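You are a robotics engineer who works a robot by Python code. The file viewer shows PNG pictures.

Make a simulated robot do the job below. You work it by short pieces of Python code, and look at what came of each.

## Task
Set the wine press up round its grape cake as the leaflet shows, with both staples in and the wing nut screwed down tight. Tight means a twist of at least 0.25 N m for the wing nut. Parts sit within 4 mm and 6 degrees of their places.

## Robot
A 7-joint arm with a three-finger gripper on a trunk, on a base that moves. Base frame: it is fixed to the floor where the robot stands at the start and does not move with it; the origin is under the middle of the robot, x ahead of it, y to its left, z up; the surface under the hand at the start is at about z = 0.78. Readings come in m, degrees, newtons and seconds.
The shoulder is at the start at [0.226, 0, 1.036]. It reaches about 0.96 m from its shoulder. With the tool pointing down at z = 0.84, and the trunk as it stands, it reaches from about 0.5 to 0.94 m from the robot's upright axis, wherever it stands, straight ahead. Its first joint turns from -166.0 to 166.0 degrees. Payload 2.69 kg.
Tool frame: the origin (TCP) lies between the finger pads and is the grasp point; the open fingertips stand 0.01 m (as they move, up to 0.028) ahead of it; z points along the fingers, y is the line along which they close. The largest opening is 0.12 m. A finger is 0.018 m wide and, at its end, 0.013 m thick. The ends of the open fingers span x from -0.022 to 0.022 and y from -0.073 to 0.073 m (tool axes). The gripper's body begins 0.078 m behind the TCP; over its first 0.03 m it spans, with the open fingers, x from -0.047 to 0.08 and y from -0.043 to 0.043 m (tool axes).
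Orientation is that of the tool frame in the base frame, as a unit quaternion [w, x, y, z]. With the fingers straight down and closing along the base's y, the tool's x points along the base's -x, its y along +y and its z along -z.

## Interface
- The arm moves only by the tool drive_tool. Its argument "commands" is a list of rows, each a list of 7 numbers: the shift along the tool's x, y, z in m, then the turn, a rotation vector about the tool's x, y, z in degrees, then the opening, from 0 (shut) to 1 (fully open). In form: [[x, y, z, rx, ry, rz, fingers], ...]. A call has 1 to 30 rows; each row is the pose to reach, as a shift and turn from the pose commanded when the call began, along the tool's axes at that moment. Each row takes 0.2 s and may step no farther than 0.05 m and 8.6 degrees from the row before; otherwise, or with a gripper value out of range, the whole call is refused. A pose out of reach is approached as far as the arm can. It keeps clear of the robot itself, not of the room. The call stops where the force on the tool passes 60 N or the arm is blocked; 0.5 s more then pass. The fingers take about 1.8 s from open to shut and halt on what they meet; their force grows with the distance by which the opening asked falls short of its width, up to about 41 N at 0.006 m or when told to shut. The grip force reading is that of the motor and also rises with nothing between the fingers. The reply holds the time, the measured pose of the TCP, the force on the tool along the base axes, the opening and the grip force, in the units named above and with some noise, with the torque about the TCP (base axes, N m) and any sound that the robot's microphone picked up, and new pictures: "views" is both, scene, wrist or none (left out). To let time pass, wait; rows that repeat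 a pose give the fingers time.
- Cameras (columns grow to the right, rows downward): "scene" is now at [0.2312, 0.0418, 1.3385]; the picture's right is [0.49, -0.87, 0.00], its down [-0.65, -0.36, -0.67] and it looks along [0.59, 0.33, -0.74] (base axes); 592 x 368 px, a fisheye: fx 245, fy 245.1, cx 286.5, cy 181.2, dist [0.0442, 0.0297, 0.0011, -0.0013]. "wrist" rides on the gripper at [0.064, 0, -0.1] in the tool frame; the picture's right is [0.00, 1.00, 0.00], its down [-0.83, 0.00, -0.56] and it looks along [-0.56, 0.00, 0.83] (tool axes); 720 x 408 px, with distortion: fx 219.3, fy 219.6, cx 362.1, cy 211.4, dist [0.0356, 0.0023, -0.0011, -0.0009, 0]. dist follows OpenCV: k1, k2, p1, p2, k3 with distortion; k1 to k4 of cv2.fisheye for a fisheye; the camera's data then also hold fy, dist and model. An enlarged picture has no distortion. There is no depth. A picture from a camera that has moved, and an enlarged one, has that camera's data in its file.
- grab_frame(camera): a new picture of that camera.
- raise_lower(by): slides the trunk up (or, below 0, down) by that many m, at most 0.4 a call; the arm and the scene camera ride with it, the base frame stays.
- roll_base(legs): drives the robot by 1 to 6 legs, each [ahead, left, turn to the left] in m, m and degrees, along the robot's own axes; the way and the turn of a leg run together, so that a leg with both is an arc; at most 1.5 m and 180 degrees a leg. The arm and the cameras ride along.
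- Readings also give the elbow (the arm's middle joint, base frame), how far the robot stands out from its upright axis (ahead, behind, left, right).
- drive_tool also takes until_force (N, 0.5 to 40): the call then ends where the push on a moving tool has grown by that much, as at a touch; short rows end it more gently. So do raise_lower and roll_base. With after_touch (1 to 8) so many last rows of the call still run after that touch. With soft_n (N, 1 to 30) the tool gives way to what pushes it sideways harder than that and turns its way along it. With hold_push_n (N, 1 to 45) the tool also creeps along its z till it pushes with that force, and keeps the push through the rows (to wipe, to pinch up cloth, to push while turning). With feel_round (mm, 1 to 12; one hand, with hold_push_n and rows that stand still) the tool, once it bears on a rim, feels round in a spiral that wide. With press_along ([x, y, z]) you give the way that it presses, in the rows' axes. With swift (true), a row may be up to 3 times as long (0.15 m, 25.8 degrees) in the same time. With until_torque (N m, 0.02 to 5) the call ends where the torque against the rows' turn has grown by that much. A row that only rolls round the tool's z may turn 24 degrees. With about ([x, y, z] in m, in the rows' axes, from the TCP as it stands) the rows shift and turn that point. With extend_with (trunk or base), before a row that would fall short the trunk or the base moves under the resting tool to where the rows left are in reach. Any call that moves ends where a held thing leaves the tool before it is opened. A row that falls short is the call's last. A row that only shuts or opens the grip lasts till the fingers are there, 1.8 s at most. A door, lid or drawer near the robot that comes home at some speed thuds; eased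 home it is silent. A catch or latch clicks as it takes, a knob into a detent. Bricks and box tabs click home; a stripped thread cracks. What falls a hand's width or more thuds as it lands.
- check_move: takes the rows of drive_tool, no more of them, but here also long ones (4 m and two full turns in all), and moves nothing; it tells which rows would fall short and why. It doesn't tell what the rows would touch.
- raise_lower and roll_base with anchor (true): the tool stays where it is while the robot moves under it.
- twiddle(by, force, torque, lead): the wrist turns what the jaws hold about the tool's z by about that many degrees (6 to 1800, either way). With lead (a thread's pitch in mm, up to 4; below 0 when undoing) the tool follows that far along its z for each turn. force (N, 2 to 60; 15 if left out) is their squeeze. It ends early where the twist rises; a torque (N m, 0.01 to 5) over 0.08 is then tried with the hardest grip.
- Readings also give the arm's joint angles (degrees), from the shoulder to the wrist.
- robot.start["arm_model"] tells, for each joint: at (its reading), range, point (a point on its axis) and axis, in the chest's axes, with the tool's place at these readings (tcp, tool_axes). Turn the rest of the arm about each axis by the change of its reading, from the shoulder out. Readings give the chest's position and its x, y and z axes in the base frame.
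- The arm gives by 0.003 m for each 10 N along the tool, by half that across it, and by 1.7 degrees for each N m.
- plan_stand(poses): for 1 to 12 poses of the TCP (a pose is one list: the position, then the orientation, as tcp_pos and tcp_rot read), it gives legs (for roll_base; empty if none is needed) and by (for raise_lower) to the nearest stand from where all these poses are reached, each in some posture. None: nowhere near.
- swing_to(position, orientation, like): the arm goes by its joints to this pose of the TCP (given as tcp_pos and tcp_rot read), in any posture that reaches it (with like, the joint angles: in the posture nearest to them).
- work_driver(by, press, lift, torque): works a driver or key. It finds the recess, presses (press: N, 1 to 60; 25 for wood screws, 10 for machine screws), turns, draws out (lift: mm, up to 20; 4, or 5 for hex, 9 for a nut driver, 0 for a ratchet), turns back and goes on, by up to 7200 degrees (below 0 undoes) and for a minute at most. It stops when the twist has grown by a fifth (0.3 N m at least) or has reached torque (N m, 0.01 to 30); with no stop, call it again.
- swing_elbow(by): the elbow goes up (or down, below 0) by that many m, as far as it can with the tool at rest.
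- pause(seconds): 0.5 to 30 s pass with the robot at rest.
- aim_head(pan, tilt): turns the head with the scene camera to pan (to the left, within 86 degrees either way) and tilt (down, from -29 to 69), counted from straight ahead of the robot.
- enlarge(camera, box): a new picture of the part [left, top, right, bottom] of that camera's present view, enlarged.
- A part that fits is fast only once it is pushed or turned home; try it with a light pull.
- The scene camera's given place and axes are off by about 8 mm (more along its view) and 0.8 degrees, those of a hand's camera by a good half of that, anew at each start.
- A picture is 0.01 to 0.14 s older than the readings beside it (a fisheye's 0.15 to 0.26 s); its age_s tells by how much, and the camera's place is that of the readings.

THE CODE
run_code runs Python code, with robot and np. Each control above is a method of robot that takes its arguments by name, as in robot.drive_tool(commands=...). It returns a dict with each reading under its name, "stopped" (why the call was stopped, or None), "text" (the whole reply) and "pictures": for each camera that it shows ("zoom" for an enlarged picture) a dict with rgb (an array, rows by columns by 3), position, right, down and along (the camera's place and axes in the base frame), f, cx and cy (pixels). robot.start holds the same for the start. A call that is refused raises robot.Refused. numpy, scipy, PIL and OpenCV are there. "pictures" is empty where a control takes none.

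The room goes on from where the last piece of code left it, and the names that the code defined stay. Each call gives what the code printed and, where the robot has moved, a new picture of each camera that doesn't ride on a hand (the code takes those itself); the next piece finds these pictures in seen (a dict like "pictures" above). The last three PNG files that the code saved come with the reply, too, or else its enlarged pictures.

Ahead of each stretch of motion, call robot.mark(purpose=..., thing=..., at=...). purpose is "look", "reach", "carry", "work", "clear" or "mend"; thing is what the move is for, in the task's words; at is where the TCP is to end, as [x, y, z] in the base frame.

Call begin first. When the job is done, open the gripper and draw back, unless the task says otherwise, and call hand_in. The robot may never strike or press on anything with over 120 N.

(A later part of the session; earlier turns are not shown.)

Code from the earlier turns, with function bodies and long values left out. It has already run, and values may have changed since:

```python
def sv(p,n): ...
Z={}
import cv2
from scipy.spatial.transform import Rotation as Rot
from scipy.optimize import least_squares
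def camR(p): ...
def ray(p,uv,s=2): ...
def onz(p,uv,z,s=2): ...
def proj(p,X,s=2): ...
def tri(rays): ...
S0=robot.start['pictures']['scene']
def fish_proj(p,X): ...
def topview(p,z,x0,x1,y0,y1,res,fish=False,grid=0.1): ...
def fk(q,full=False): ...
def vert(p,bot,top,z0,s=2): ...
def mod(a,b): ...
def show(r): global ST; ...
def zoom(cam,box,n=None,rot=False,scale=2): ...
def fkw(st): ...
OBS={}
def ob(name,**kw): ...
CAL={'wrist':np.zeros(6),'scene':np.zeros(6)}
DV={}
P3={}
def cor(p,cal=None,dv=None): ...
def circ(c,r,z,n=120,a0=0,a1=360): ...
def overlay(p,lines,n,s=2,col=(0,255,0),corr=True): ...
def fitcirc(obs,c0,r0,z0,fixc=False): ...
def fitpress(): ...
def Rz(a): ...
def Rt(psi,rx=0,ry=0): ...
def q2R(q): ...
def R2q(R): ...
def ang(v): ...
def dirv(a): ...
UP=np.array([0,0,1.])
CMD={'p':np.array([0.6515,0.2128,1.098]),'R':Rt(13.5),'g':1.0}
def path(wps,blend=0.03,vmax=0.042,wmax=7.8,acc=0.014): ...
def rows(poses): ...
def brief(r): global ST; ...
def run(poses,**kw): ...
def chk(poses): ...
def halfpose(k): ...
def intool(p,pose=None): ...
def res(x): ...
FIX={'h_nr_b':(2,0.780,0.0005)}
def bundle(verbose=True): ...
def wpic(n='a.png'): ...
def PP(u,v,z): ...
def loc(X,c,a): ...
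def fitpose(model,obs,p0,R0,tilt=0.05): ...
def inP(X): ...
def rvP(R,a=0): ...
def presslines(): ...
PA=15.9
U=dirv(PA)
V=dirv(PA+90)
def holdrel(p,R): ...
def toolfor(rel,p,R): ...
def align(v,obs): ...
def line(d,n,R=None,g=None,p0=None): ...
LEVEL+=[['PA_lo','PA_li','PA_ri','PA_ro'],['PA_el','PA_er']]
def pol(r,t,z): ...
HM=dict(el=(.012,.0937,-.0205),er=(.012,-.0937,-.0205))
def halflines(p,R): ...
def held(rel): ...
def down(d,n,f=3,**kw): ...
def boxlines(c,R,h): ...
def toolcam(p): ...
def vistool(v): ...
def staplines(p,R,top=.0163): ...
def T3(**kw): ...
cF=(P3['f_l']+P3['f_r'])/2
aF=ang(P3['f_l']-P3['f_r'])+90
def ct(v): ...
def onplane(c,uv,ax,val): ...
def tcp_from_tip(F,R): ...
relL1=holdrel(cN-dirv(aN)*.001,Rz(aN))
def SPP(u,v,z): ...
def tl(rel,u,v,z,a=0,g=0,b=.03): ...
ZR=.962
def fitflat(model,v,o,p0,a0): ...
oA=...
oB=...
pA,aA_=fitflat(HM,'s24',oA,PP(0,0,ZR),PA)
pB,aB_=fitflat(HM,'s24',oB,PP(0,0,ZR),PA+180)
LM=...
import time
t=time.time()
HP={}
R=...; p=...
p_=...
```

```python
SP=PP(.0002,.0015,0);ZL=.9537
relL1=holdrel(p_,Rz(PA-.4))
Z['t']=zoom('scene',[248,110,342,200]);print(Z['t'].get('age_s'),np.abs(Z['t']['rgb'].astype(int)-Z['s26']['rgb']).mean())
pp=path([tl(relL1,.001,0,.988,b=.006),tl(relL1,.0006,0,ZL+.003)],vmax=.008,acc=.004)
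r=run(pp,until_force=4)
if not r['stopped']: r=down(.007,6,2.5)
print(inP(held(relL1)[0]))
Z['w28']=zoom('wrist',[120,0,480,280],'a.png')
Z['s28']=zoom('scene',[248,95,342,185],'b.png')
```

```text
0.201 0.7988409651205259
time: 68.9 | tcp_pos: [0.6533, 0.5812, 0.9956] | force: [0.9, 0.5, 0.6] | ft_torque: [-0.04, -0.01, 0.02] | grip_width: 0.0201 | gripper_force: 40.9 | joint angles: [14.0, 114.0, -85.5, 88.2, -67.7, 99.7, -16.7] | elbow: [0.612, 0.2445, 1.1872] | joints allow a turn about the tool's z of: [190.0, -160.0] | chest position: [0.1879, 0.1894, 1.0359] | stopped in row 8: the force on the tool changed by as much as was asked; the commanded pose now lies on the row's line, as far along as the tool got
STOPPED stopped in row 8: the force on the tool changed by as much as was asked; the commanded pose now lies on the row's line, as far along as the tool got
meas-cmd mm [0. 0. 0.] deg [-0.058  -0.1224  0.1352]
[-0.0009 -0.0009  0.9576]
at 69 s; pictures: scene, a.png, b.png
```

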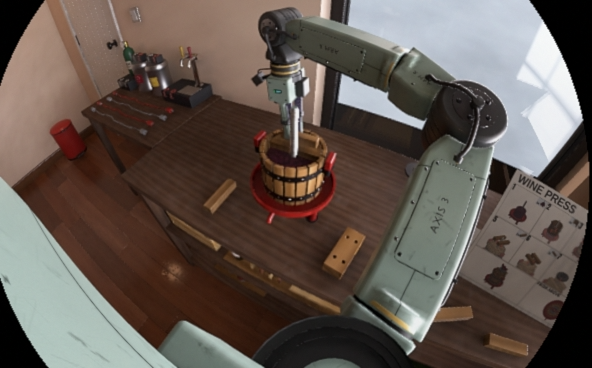

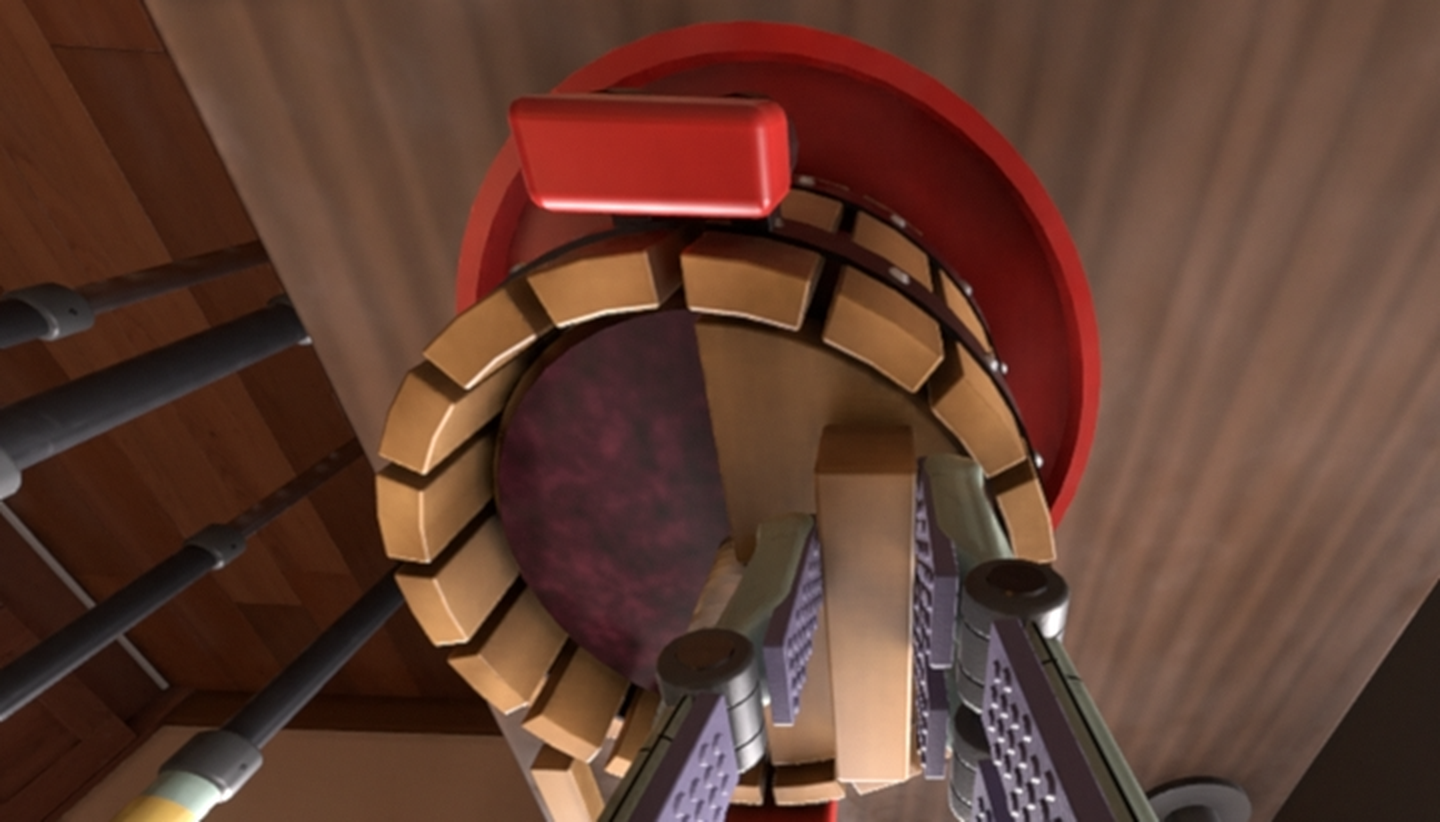

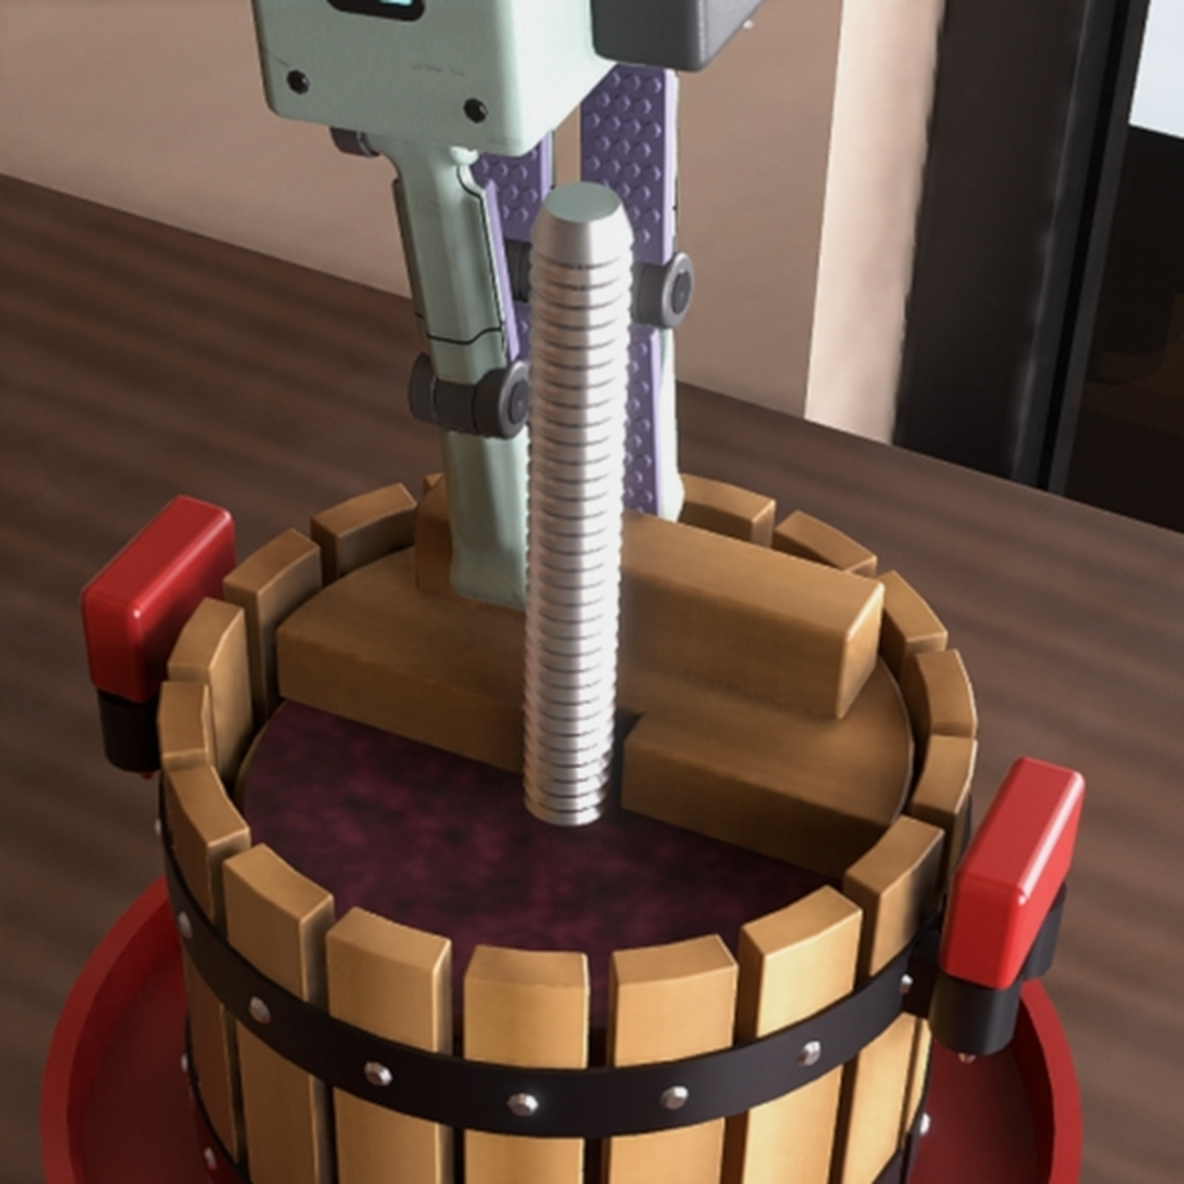

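```python
align('s28',{'sp_top':(583,203),'sp_base':(566,795),('B','o',88):(944,831),('B','i',68):(829,886),('A','o',72):(293,528),('B','i',-8):(355,906)})
align('w28',{('A','i',88):(689,309),('A','i',72):(797,331),('A','i',68):(823,341),('A','i',52):(914,394),('B','i',-88):(660,308),('B','i',-72):(557,329),('B','i',-52):(466,391),('B','o',-52):(423,354),('B','o',-32):(379,453),('B','i',-32):(425,475),('B','i',-12):(426,564),('B','o',-12):(386,556)})
p,R=fitpose(LM,{'s28':dict(l=(276,629),lb=(279,697),nr=(624,738),bor=(885,583),bir=(847,630)),'w28':dict(l=(694,323),r=(773,765),bir=(837,781),bor=(910,781),bil=(815,473),bol=(917,473))},*held(relL1))
print(inP(p),rvP(R),inP(vistool('w28')[0]),inP(CMD['p']))
print([inP(onz(cor(Z['s28']),uv,.9377)) for uv in [(279,697),(522,776),(622,808),(830,877)]])
```

```text
align s28 [-0.0005 -0.0004  0.0006 -0.0001  0.0001 -0.0001] [ 1.  -1.3  1.9 -1.  -0.6 -0.5 -0.6  0.5 -0.6  0.8 -1.2  1.6]
align w28 [-0.     -0.     -0.0001 -0.0001  0.0004  0.0002] [ 0.3  0.7  0.6 -0.3  0.3 -0.5 -0.7 -0.5 -0.6  0.9  1.  -0.5 -0.4 -1.   0.7  0.5 -0.4  1.4 -2.  -0.4  0.1 -0.9  1.   0.5]
res [ 0.5  0.   0.8 -6.6  0.6  0.8 -1.  -2.9  0.5  4.5  0.1  2.  -1.2  0.8  1.2  0.4 -1.  -0.9 -1.5 -1.3  0.6 -2.2 -0.2  0.5]
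[0.0004 0.0012 0.9556] [-0.1115  1.4036  0.1743] [0.0351 0.0279 0.9972] [0.0344 0.0265 0.9956]
[array([0.0006, 0.0692, 0.9377]), array([0.0008, 0.0122, 0.9377]), array([ 0.001 , -0.0103,  0.9377]), array([ 0.0007, -0.0559,  0.9377])]
at 69 s; pictures: none, as the robot has not moved
```

```python
ZL=.9556; LM['lb']=(.001,.0678,-.018);LM['rb']=(.001,-.0678,-.018)
def fray(p,uv):
    K=np.array([[p['f'],0,p['cx']],[0,p['fy'],p['cy']],[0,0,1]]);xy=cv2.fisheye.undistortPoints(np.array([[uv]],float),K,np.array(p['dist']))[0,0]
    d=camR(p)@np.r_[xy,1];return p['position'],d/np.linalg.norm(d)
Sn=robot.grab_frame(camera='scene')['pictures']['scene']
print('leaflet top-left',tri([fray(S0,(390,99)),fray(Sn,(519,171))]),'bottom-left',tri([fray(S0,(361,201)),fray(Sn,(453,270))]))
CMD['p']=PP(.035,.0278,.9962)
RL2=Rt(aF-270,ry=-6); gL2=tcp_from_tip(cF+dirv(aF)*.0333+dirv(aF-90)*.031+UP*(.022-.0125),RL2)
print(gL2,inP(gL2))
p0=CMD['p'];R0=CMD['R']
pp=path([(p0+UP*.028,R0,.24,.015),(p0+UP*.035+U*.07,R0,.3,.04),(gL2+UP*.12+V*.08-U*.04,RL2,.35,.06),(gL2+UP*.03,RL2,.35)])
chk(pp+[(gL2,RL2,.3)])
sh=np.array(ST['chest position'])+np.array(ST['chest axes'][0])*.1
wr=gL2-RL2[:,2]*.2354;print(sh,wr,np.linalg.norm(wr-sh),np.linalg.norm(wr+UP*.03-sh))
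print('plate',np.linalg.norm(P3['plate']+UP*(.015+.2354)-sh))
```

```text
leaflet top-left (array([0.8358, 0.074 , 1.0536]), [0.0005687299802525336, 0.0005687299802524803]) bottom-left (array([0.7169, 0.0579, 0.7774]), [0.001908647213562716, 0.0019086472135625002])
[0.9778 0.17   0.8345] [ 0.2338 -0.4579  0.8345]
20 rows; every row is in reach
[0.2852 0.2126 1.0359] [0.968  0.1925 1.0686] 0.6838958376273243 0.6859866166977527
plate 0.7055182699898205
at 69 s; pictures: scene
```

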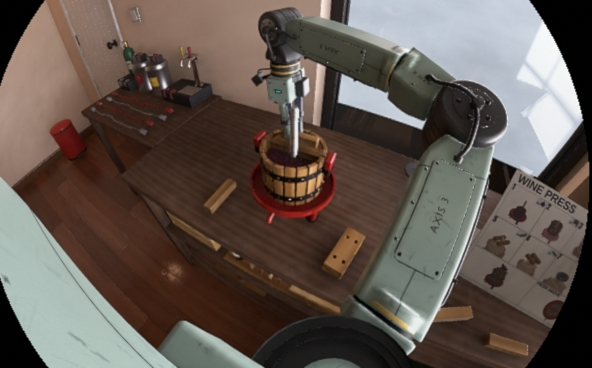

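```python
robot.mark(purpose='clear',thing='half lid',at=list(p0+UP*.03))
r=run([(p0,R0,.235)])
robot.mark(purpose='reach',thing='half lid',at=list(gL2))
pp=path([(p0+UP*.028,R0,.24,.015),(p0+UP*.035+U*.07,R0,.3,.04),(gL2+UP*.12+V*.08-U*.04,RL2,.35,.06),(gL2+UP*.03,RL2,.35)])
r=run(pp)
Z['w30']=zoom('wrist',[190,60,510,290],'a.png')
Z['s30']=zoom('scene',[248,110,342,200],'b.png')
```

```text
time: 69.4 | tcp_pos: [0.6533, 0.5812, 0.9956] | force: [0.2, -0.2, 0.2] | mean force: [0.03, 0.11, 0.08] | ft_torque: [0.01, 0.05, 0.01] | grip_width: 0.0282 | gripper_force: 0.0 | joint angles: [14.0, 114.0, -85.5, 88.2, -67.7, 99.7, -16.7] | elbow: [0.612, 0.2445, 1.1872] | joints allow a turn about the tool's z of: [190.0, -160.0] | chest position: [0.1879, 0.1894, 1.036]
meas-cmd mm [-0.2449 -1.425  -0.6   ] deg [-0.058  -0.1224  0.1352]
time: 73.6 | tcp_pos: [0.9797, 0.1722, 0.8661] | force: [-0.8, -0.6, 0.5] | ft_torque: [-0.01, -0.01, -0.02] | grip_width: 0.0414 | gripper_force: 0.0 | joint angles: [38.6, 97.9, -94.8, 47.4, -87.1, 91.6, -92.1] | elbow: [0.6231, 0.0943, 1.0808] | joints allow a turn about the tool's z of: [260.0, -80.0] | chest position: [0.1878, 0.1893, 1.036]
meas-cmd mm [1.8894 2.2283 1.5751] deg [-0.0174 -0.1438  0.3667]
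at 74 s; pictures: scene, a.png, b.png
```

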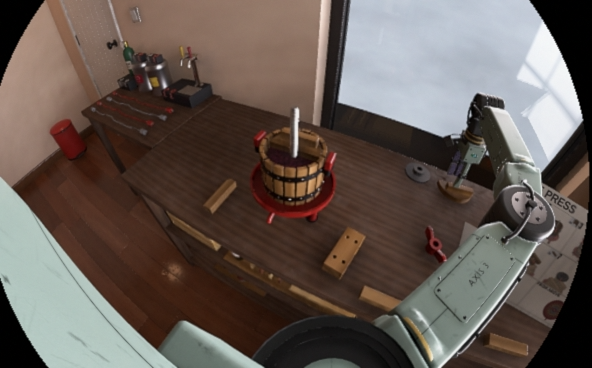

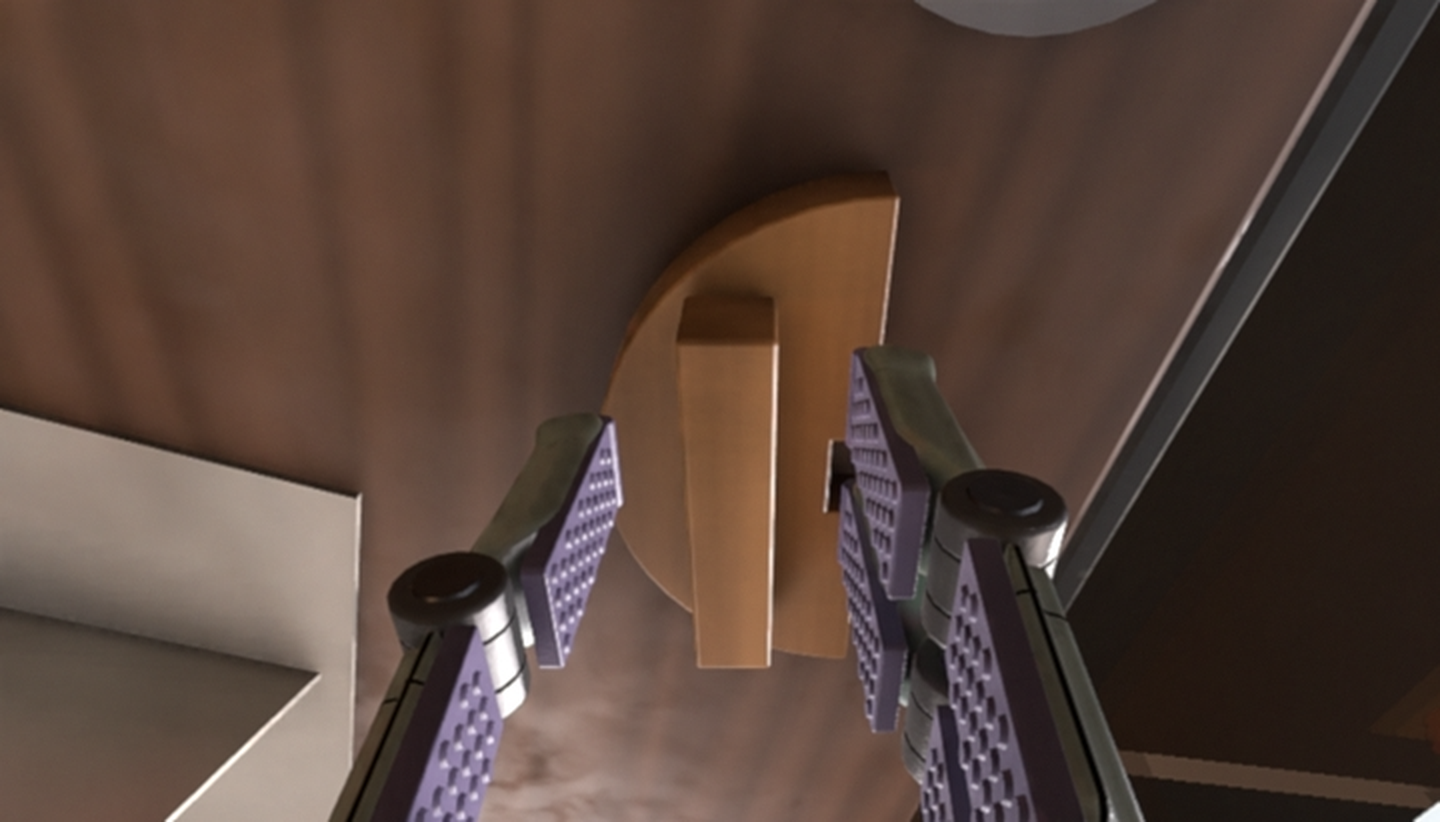

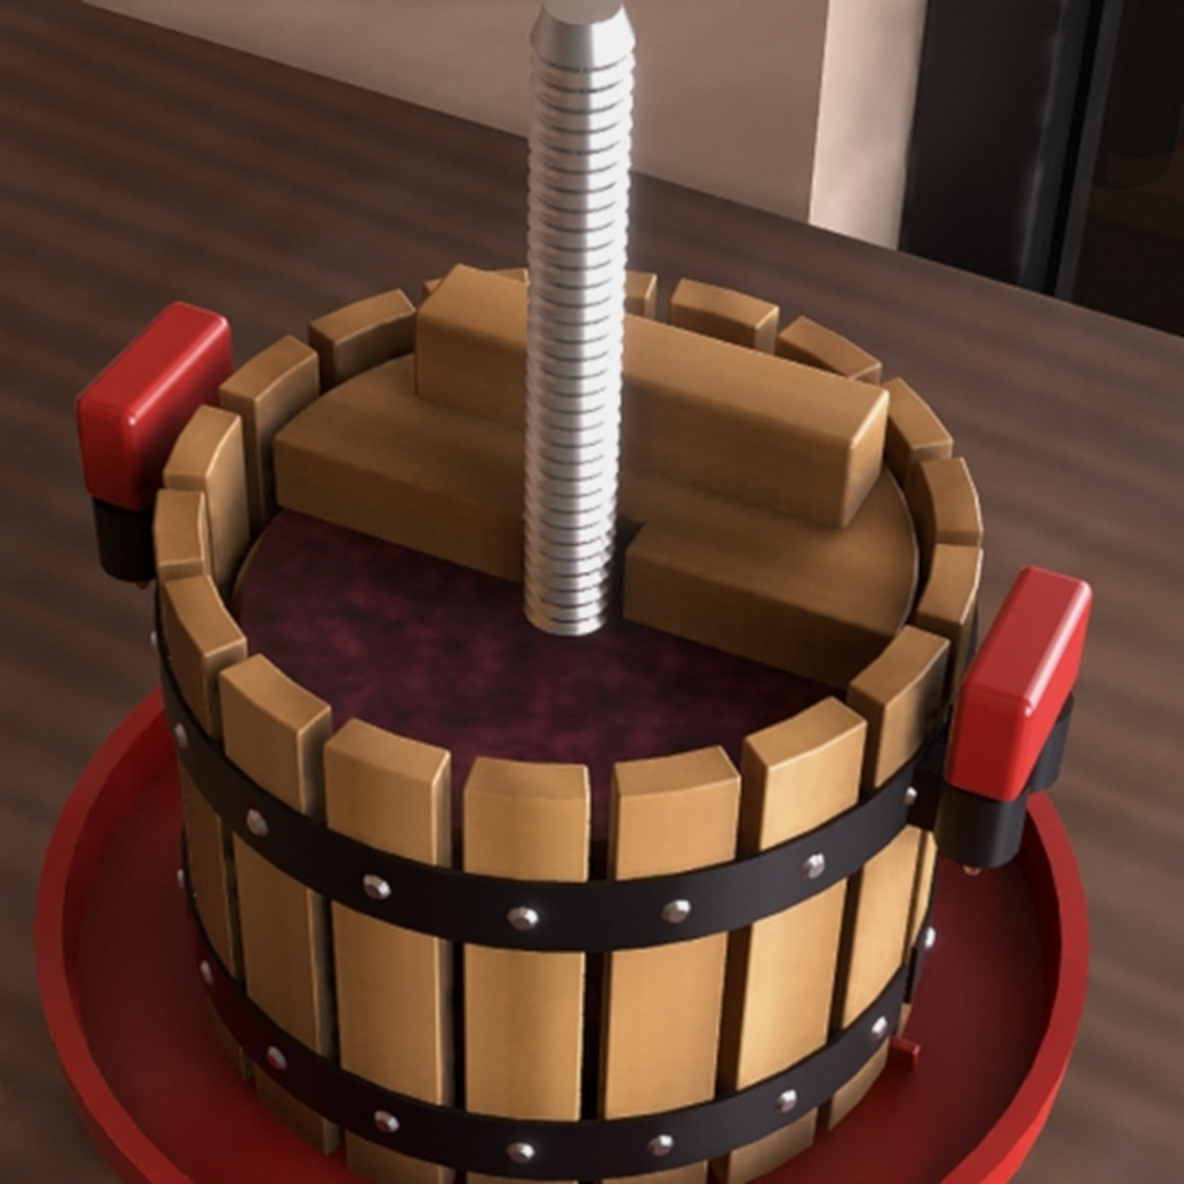

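```python
p,R=fitpose(LM,{'w30':dict(r=(899,197),l=(845,659),bir=(778,342),bor=(677,342),bil=(771,667),bol=(697,667))},cF,Rz(aF),tilt=.002)
pv,Rv=vistool('w30');print(p,ang(R[:,0]),pv,CMD['p'],np.degrees(Rot.from_matrix(Rv@CMD['R'].T).as_rotvec()))
CMD['p']=pv
a2=ang(R[:,0]);RL2=Rt(a2-270,ry=-6); gL2=tcp_from_tip(p+dirv(a2)*.0343+dirv(a2-90)*.031+UP*(.022-.0125),RL2);print(gL2)
assert np.linalg.norm(gL2+UP*.03-pv)<.007
r=run(path([(gL2,RL2,.26)],acc=.008)+[(gL2,RL2,0)])
assert .016<r['grip_width']<.024
relL2=holdrel(p,Rz(a2))
robot.mark(purpose='carry',thing='half lid',at=list(tl(relL2,0,0,ZL,180)[0]))
pp=path([(gL2+UP*.07-U*.01,RL2,0,.05),tl(relL2,.03,-.26,1.012,180,b=.08),tl(relL2,-.045,-.12,1.012,180,b=.05),tl(relL2,-.034,-.005,1.003,180,b=.02),tl(relL2,-.013,0,.992,180)],acc=.009)
chk(pp);r=run(pp)
Z['w32']=zoom('wrist',[220,0,580,280],'a.png')
Z['s32']=zoom('scene',[248,100,342,190],'b.png')
```

```text
res [-0.3 -0.   0.3 -1.7  1.2  0.7 -0.6 -0.4 -0.4  0.8 -0.1  0.1 -0.3 -0.3]
[1.0236 0.1524 0.7963] -156.6066908042253 [0.9789 0.1725 0.8662] [0.9778 0.17   0.8645] [-0.0511 -0.0165  0.3571]
[0.9786 0.17   0.8347]
time: 75.7 | tcp_pos: [0.9823, 0.1676, 0.8347] | force: [0.6, -0.2, 0.4] | ft_torque: [-0.03, 0.03, 0.0] | grip_width: 0.0199 | gripper_force: 40.5 | joint angles: [38.8, 95.5, -95.8, 47.5, -88.2, 89.2, -92.1] | elbow: [0.6237, 0.0924, 1.0685] | joints allow a turn about the tool's z of: [260.0, -80.0] | chest position: [0.1879, 0.1893, 1.036]
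meas-cmd mm [ 3.6723 -2.4101  0.0251] deg [-0.2088 -0.0182  0.4641]
22 rows; every row is in reach
time: 80.6 | tcp_pos: [0.5729, 0.566, 1.0298] | force: [0.2, -0.2, -0.8] | ft_torque: [0.06, 0.05, 0.0] | grip_width: 0.0199 | gripper_force: 40.8 | joint angles: [15.4, 115.2, -76.6, 99.0, -63.3, 104.1, -4.1] | elbow: [0.6072, 0.2373, 1.1934] | joints allow a turn about the tool's z of: [180.0, -170.0] | chest position: [0.1879, 0.1894, 1.0359]
meas-cmd mm [ 0.4321 -1.5685 -0.5411] deg [-0.0358 -0.1419  0.1374]
at 81 s; pictures: scene, a.png, b.png
```

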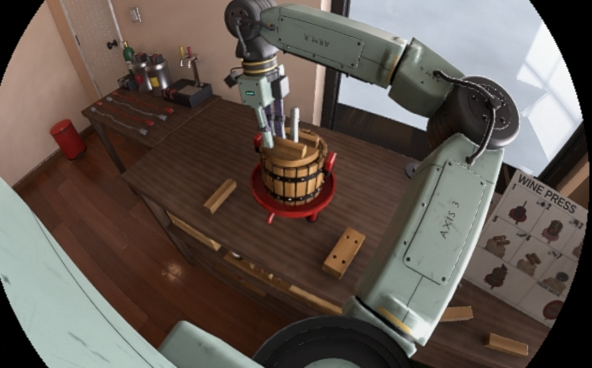

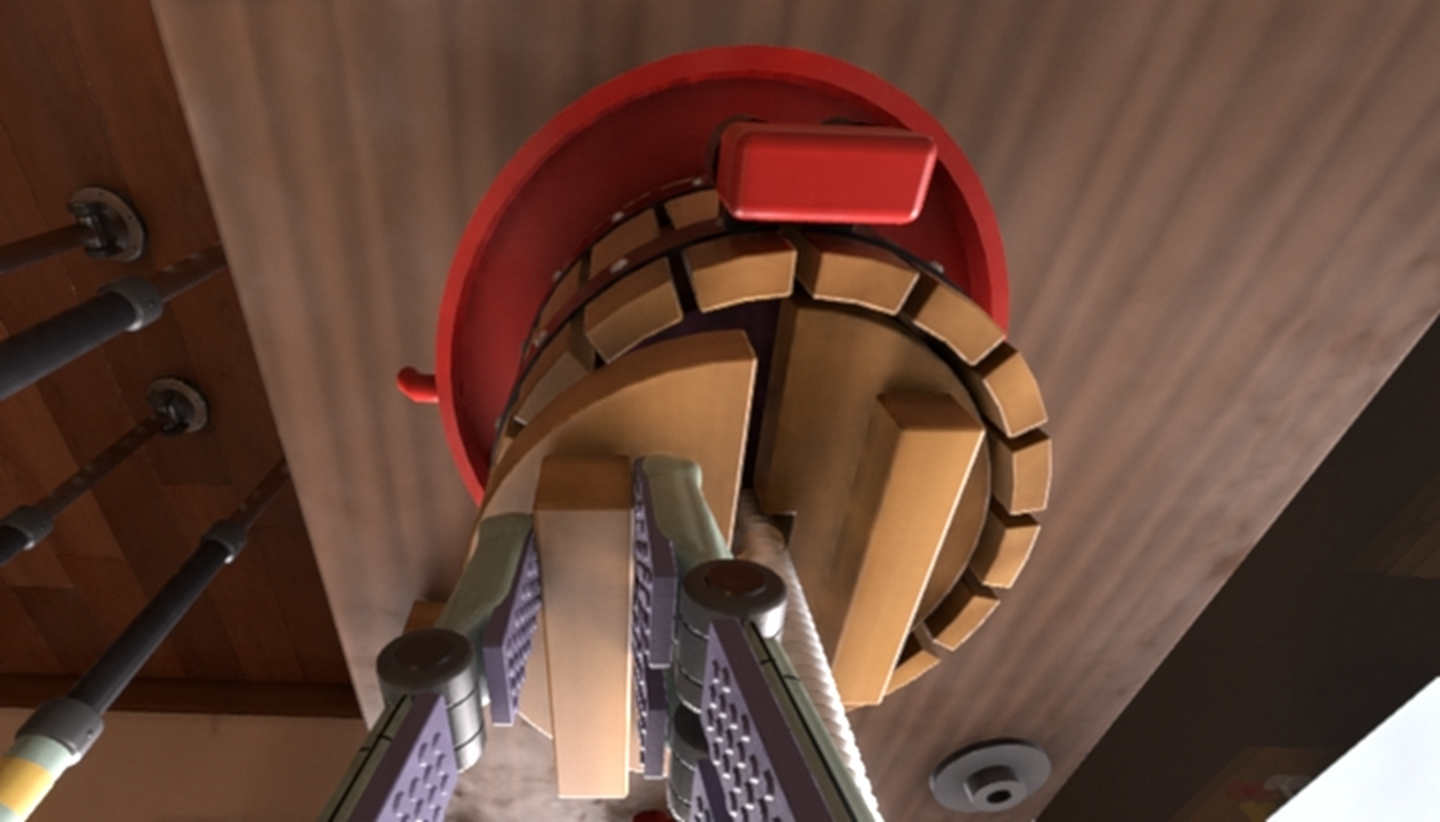

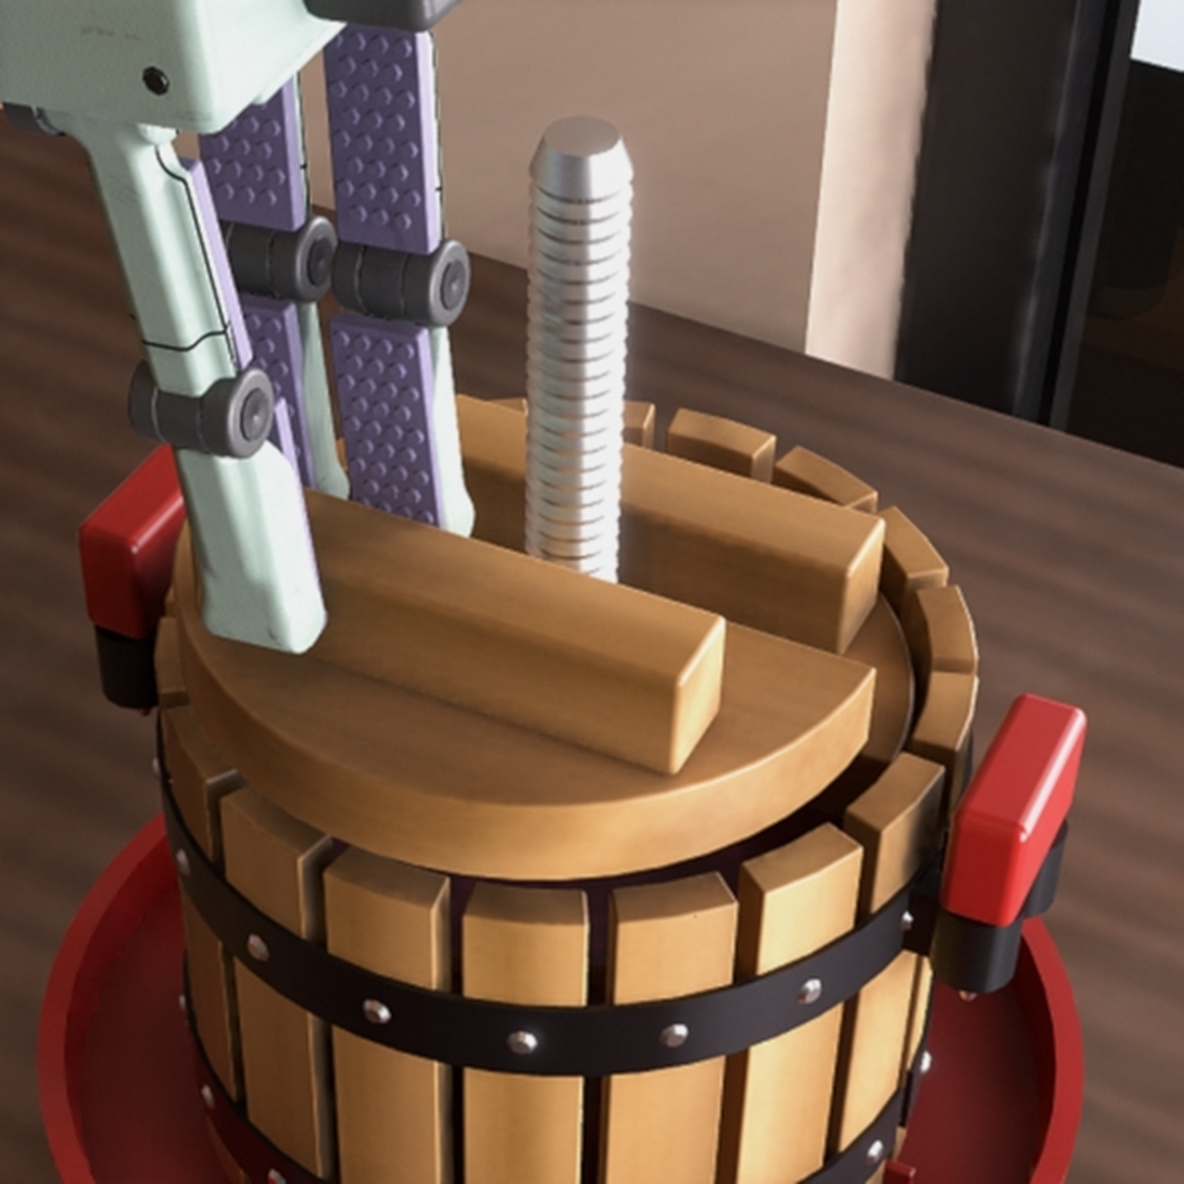

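```python
align('s32',{'sp_top':(584,136),('B','o',88):(945,768),('B','i',68):(830,823),('A','o',8):(680,407),('A','o',-8):(776,436)})
align('w32',{('A','i',88):(812,297),('A','i',72):(895,316),('A','i',68):(912,322),('A','i',52):(972,367),('B','i',-88):(791,296),('B','i',-72):(701,313),('B','i',-68):(684,320),('B','i',-52):(607,364),('A','i',32):(1009,438),('A','i',12):(1010,516),('A','o',12):(1047,509),('A','o',-8):(1011,588),'plate':(999,795)})
p1,R1=fitpose(LM,{'w32':dict(bil=(903,429),bol=(987,429),bor=(881,705)),'s32':dict(bor=(886,521),bir=(848,568))},SPP(0,0,ZL),Rz(PA),tilt=.001);print('lid1',inP(p1),rvP(R1))
ow=dict(r=(757,358),bir=(633,509),bor=(534,509),bil=(629,798),bol=(558,798))
p,R=fitpose(LM,{'w32':ow,'s32':dict(l=(876,670),bil=(726,617),bol=(678,681),lb=(868,741))},*held(relL2),tilt=.01);print(inP(p),rvP(R,180))
p_,R_=fitpose(LM,{'w32':ow},*held(relL2),tilt=.003);print(inP(p_),rvP(R_,180),inP(vistool('w32')[0]),inP(CMD['p']))
```

```text
align s32 [-0.0002 -0.      0.0004 -0.0004  0.0005 -0.0007] [-0.3 -1.   0.  -0.6 -0.6  0.8  0.3  1.   0.6  0.1]
align w32 [-0.0009 -0.0004  0.0004 -0.0005 -0.0001  0.0005] [ 1.2  0.5  0.3 -1.3  1.2  0.3  0.3 -0.8 -1.1  0.9  0.8  0.  -2.4  0.7  0.  -0.   1.6  0.1  1.4 -1.  -2.5  0.5 -1.9  0.   1.   0.6]
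res [-0.   0.5  0.3  0.8  0.1 -1.2 -0.7 -4.6  0.1  5.1 -0.3  0.1]
lid1 [0.0007 0.0012 0.9547] [-0.0146  0.0077 -0.0375]
res [-1.2  2.4  3.6 -0.4 -0.6 -1.2 -1.9 -0.5 -0.6 -1.1 -0.1 -2.3  0.7 -3.3  1.7  0.9 -1.8  1.4  0.5 -0.3]
[-0.014   0.0017  0.9915] [ 0.2339 -0.2248 -0.1465]
res [-1.2  0.9  3.8 -0.6 -1.  -0.9 -0.4  0.6  0.6  0.3  1.2  0. ]
[-0.0139  0.0022  0.992 ] [ 0.1993 -0.0522  0.0905] [-0.0483  0.0343  1.0305] [-0.0471  0.0355  1.0303]
at 81 s; pictures: none, as the robot has not moved
```

```python
CMD['p']=vistool('w32')[0]
relL2=holdrel((p+p_)/2,Rz(PA+180))
def runf(pp,f):
    """guarded path; after a stop, put the commanded pose on the path"""
    P=np.array([CMD['p']]+[q[0] for q in pp]); off=(np.array(ST['tcp_pos'])+fkw(ST)[0])/2-CMD['p']
    r=run(pp,until_force=f)
    if r['stopped']:
        m=(np.array(r['tcp_pos'])+fkw(r)[0])/2-off
        D=np.concatenate([np.linspace(P[i],P[i+1],30) for i in range(len(P)-1)]); CMD['p']=D[np.linalg.norm(D-m,axis=1).argmin()]
    return r
pp=path([tl(relL2,-.001,0,.987,180,b=.006),tl(relL2,-.0005,0,ZL+.003,180)],vmax=.008,acc=.004)
pp+=line(-UP*.006,5,R=pp[-1][1],p0=pp[-1][0])
r=runf(pp,3)
print(inP(held(relL2)[0]))
Z['w33']=zoom('wrist',[220,0,580,280],'a.png')
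Z['s33']=zoom('scene',[248,100,342,190],'b.png')
Z['s33b']=zoom('scene',[180,160,260,235],'c.png')
```

```text
time: 83.8 | tcp_pos: [0.5862, 0.569, 0.9922] | force: [-0.8, 0.0, 0.1] | ft_torque: [-0.04, 0.01, -0.01] | grip_width: 0.0199 | gripper_force: 41.2 | joint angles: [15.4, 112.4, -79.9, 100.1, -66.7, 101.4, -4.9] | elbow: [0.6171, 0.2363, 1.1762] | joints allow a turn about the tool's z of: [180.0, -170.0] | chest position: [0.1879, 0.1894, 1.0359] | stopped in row 12: the force on the tool changed by as much as was asked; the commanded pose now lies on the row's line, as far along as the tool got
STOPPED stopped in row 12: the force on the tool changed by as much as was asked; the commanded pose now lies on the row's line, as far along as the tool got
meas-cmd mm [0. 0. 0.] deg [-0.0358 -0.1419  0.1374]
[-0.0003  0.0015  0.9547]
at 84 s; pictures: scene, a.png, b.png, c.png
```

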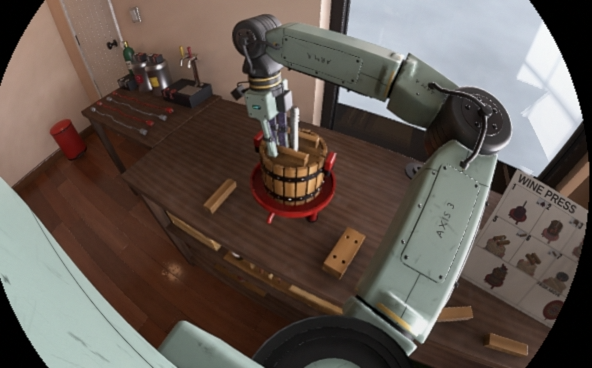

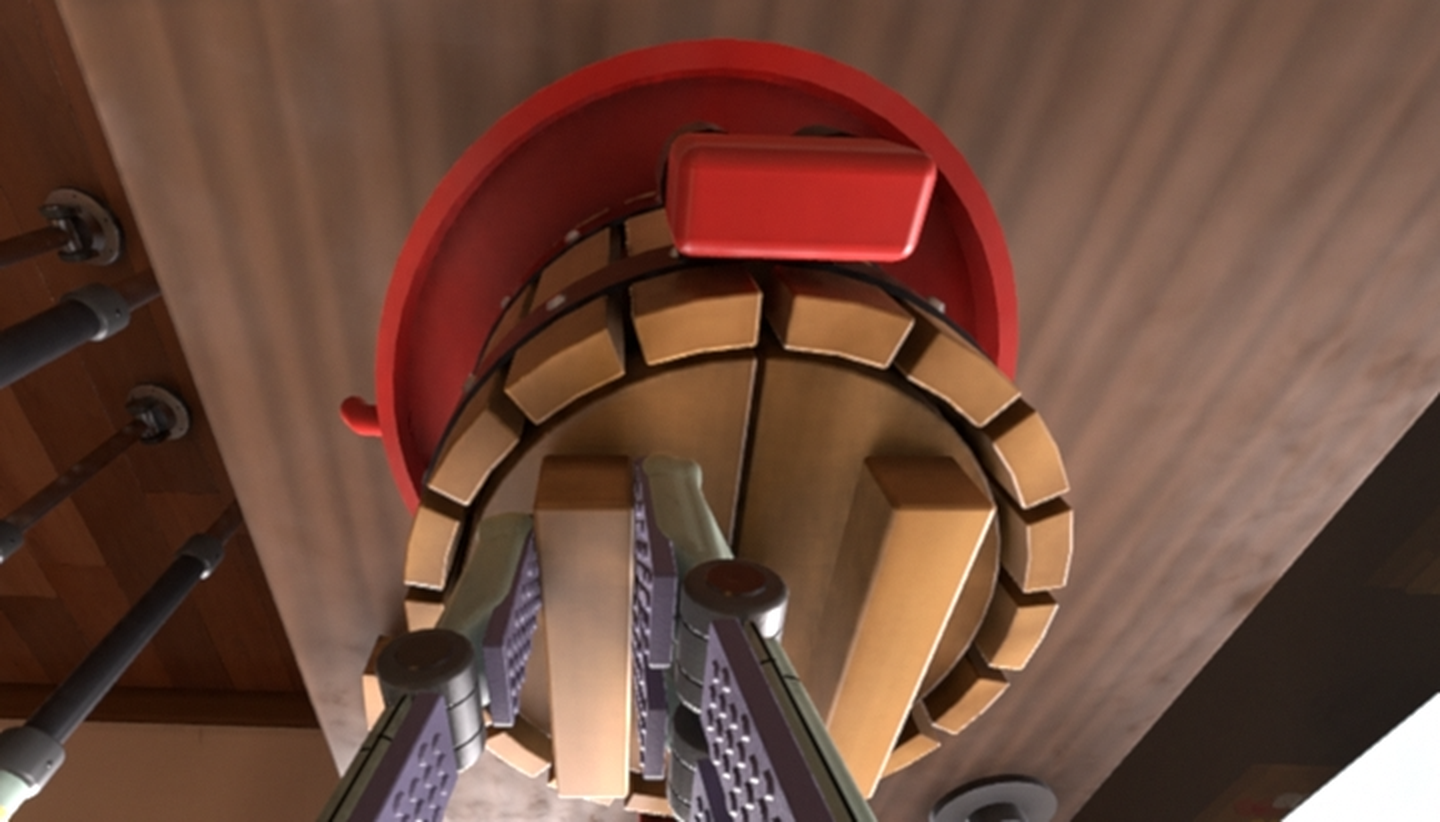

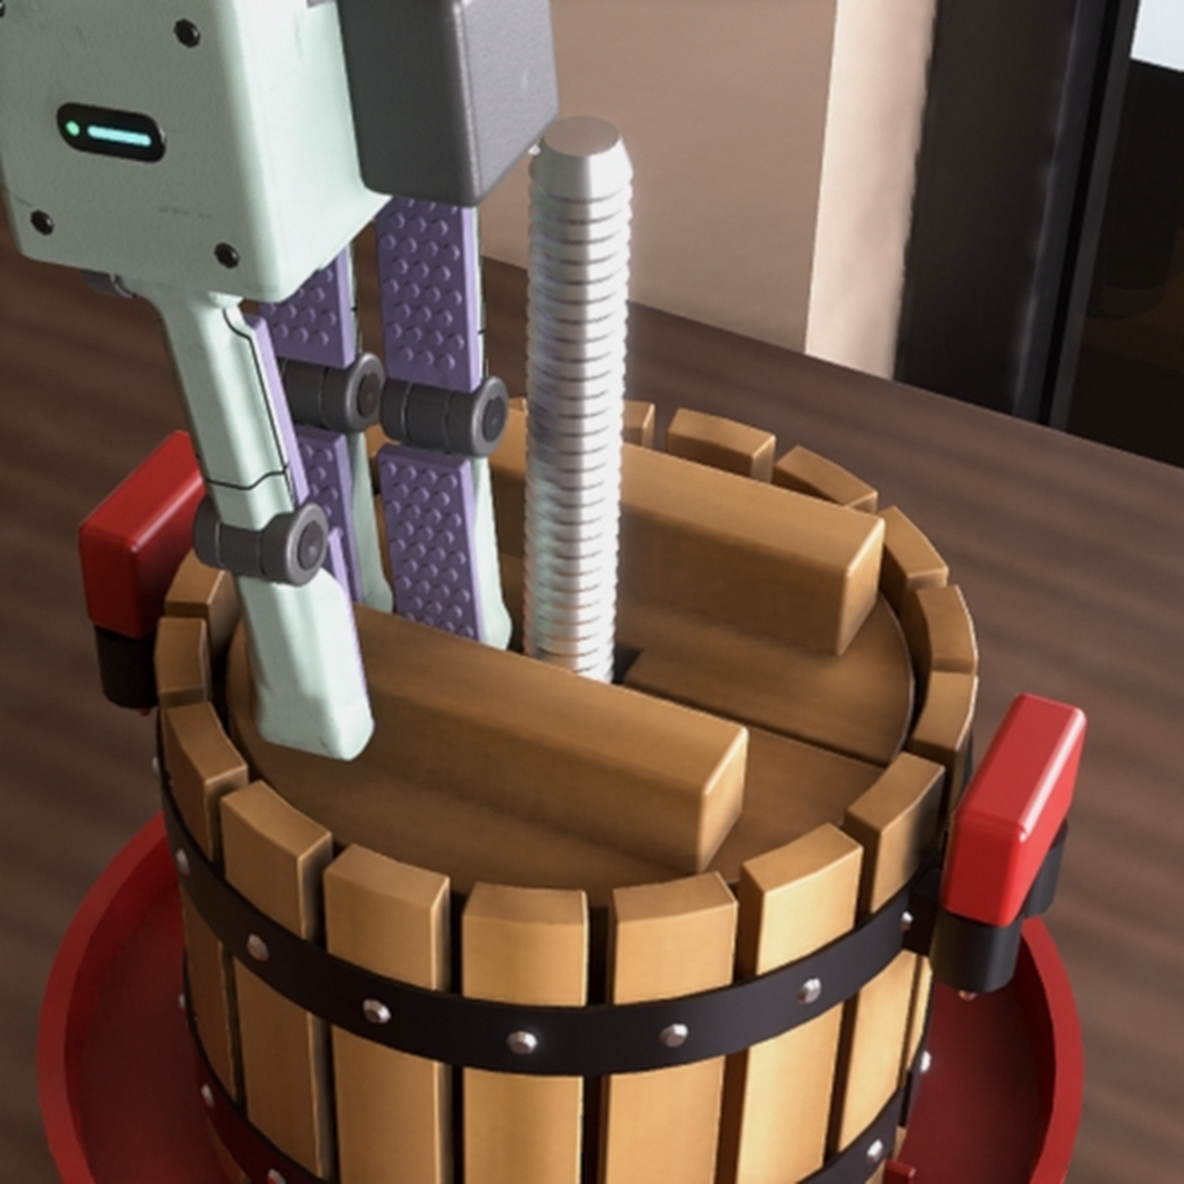

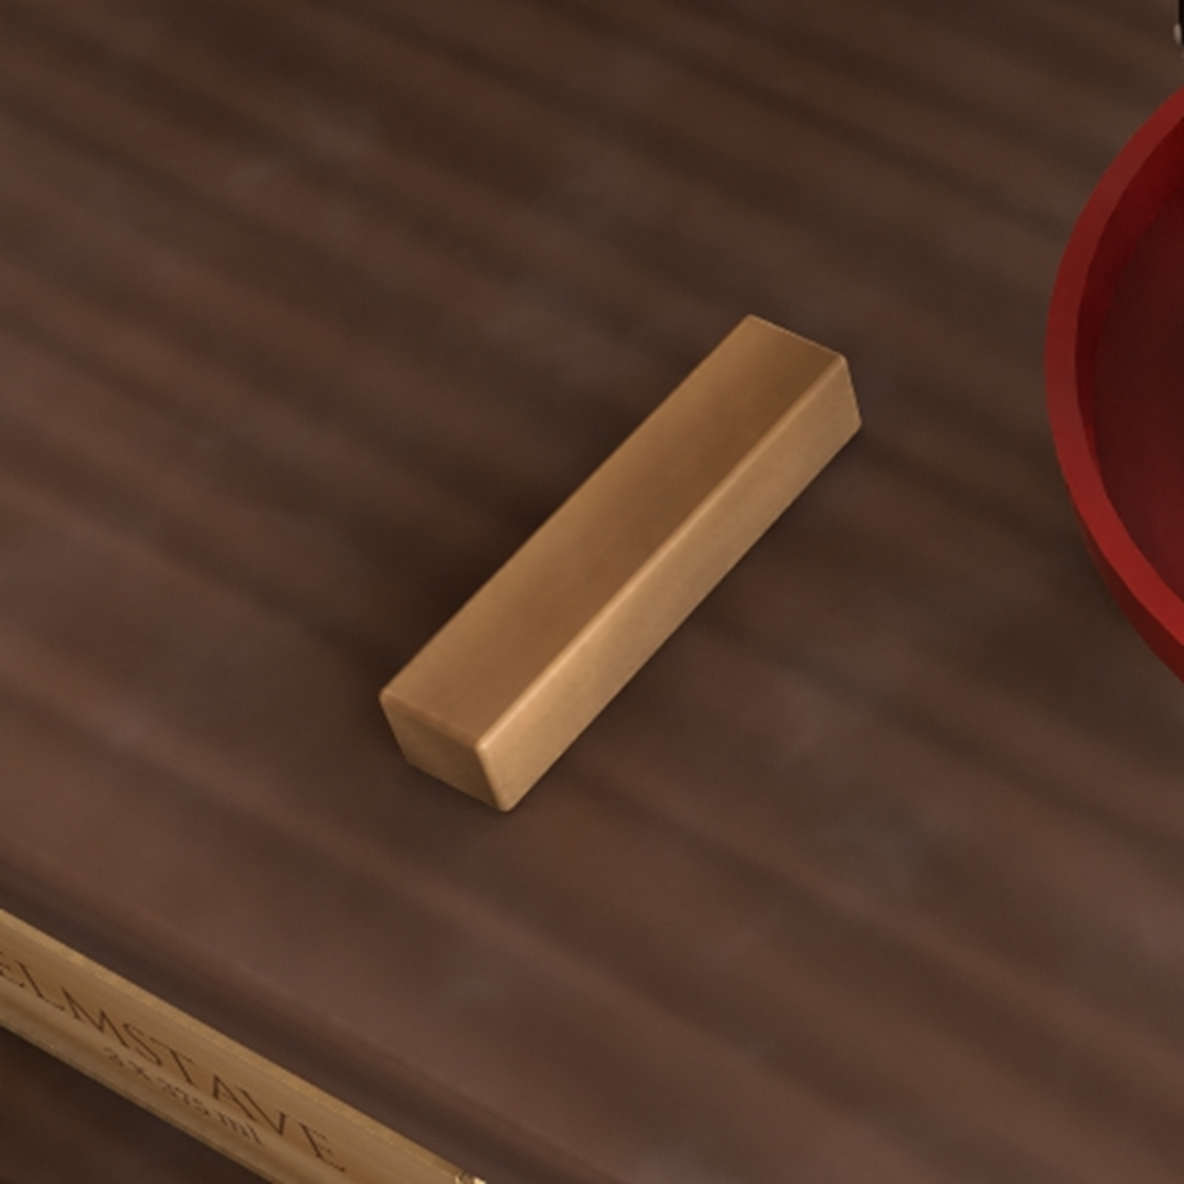

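```python
align('s33',{'sp_top':(584,136),('B','o',88):(945,768),('B','i',68):(830,823),('A','o',8):(680,407),('A','o',-8):(776,436)})
ZB=.8025
C=np.array([onz(cor(Z['s33b']),uv,ZB) for uv in [(750,313),(847,357),(480,747),(378,693)]]);print(C)
c4=C.mean(0);a4=ang(C[0]+C[1]-C[2]-C[3]);print(c4,a4,np.linalg.norm(C[0]-C[3]),np.linalg.norm(C[0]-C[1]),vert(cor(Z['s33b']),(506,813),(480,747),.7785))
def bgrasp(c,a,off,lean=0,depth=.015):
    R=Rt(a,ry=lean); return tcp_from_tip(c-dirv(a)*off-UP*depth,R),R
g4,R4=bgrasp(c4,a4,.025)
p0=CMD['p'];R0=CMD['R']
robot.mark(purpose='clear',thing='half lid',at=list(p0+UP*.03))
r=run([(p0,R0,.225)])
robot.mark(purpose='reach',thing='block',at=list(g4))
pp=path([(p0+UP*.028+V*.004,R0,.23,.015),(p0+UP*.033+V*.05-U*.03,Rt(PA-80,ry=-5),.3,.03),(g4+UP*.17,Rt(a4-25),.42,.05),(g4+UP*.035,R4,.42)])
chk(pp);r=run(pp)
Z['w35']=zoom('wrist',[190,60,510,290],'a.png')
Z['s35']=zoom('scene',[248,100,342,190],'b.png')
```

```text
align s33 [-0.0002  0.      0.0004 -0.0004  0.0004 -0.0007] [-0.3 -1.   0.  -0.6 -0.6  0.7  0.3  1.   0.6  0.1]
[[0.5322 0.7224 0.8025]
 [0.5381 0.6963 0.8025]
 [0.4225 0.669  0.8025]
 [0.4166 0.6951 0.8025]]
[0.4774 0.6957 0.8025] 13.271545410568477 0.11871580454170942 0.026781362858092697 (array([0.4227, 0.67  , 0.7785]), array([0.4228, 0.67  , 0.8013]), [9.640226998891797e-05, 9.640226998909247e-05])
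time: 84.4 | tcp_pos: [0.5862, 0.569, 0.9921] | force: [0.2, 0.2, 0.4] | mean force: [-0.08, -0.11, 0.2] | ft_torque: [0.02, 0.0, 0.03] | grip_width: 0.027 | gripper_force: 0.1 | joint angles: [15.4, 112.4, -79.9, 100.1, -66.7, 101.4, -4.9] | elbow: [0.6171, 0.2363, 1.1762] | joints allow a turn about the tool's z of: [180.0, -170.0] | chest position: [0.1879, 0.1894, 1.0359]
meas-cmd mm [ 1.3205 -0.3694 -1.2925] deg [-0.132  -0.0694  0.2241]
15 rows; every row is in reach
time: 87.8 | tcp_pos: [0.4512, 0.6886, 0.8493] | force: [-0.4, -0.6, -0.3] | ft_torque: [0.01, 0.0, 0.02] | grip_width: 0.0508 | gripper_force: 0.0 | joint angles: [-6.1, 95.5, -87.4, 102.2, -84.0, 91.8, -71.8] | elbow: [0.6097, 0.3658, 1.073] | joints allow a turn about the tool's z of: [250.0, -100.0] | chest position: [0.1879, 0.1894, 1.0359]
meas-cmd mm [-1.8379 -1.3366 -2.2   ] deg [-0.4552 -0.053   0.3958]
at 88 s; pictures: scene, a.png, b.png
```

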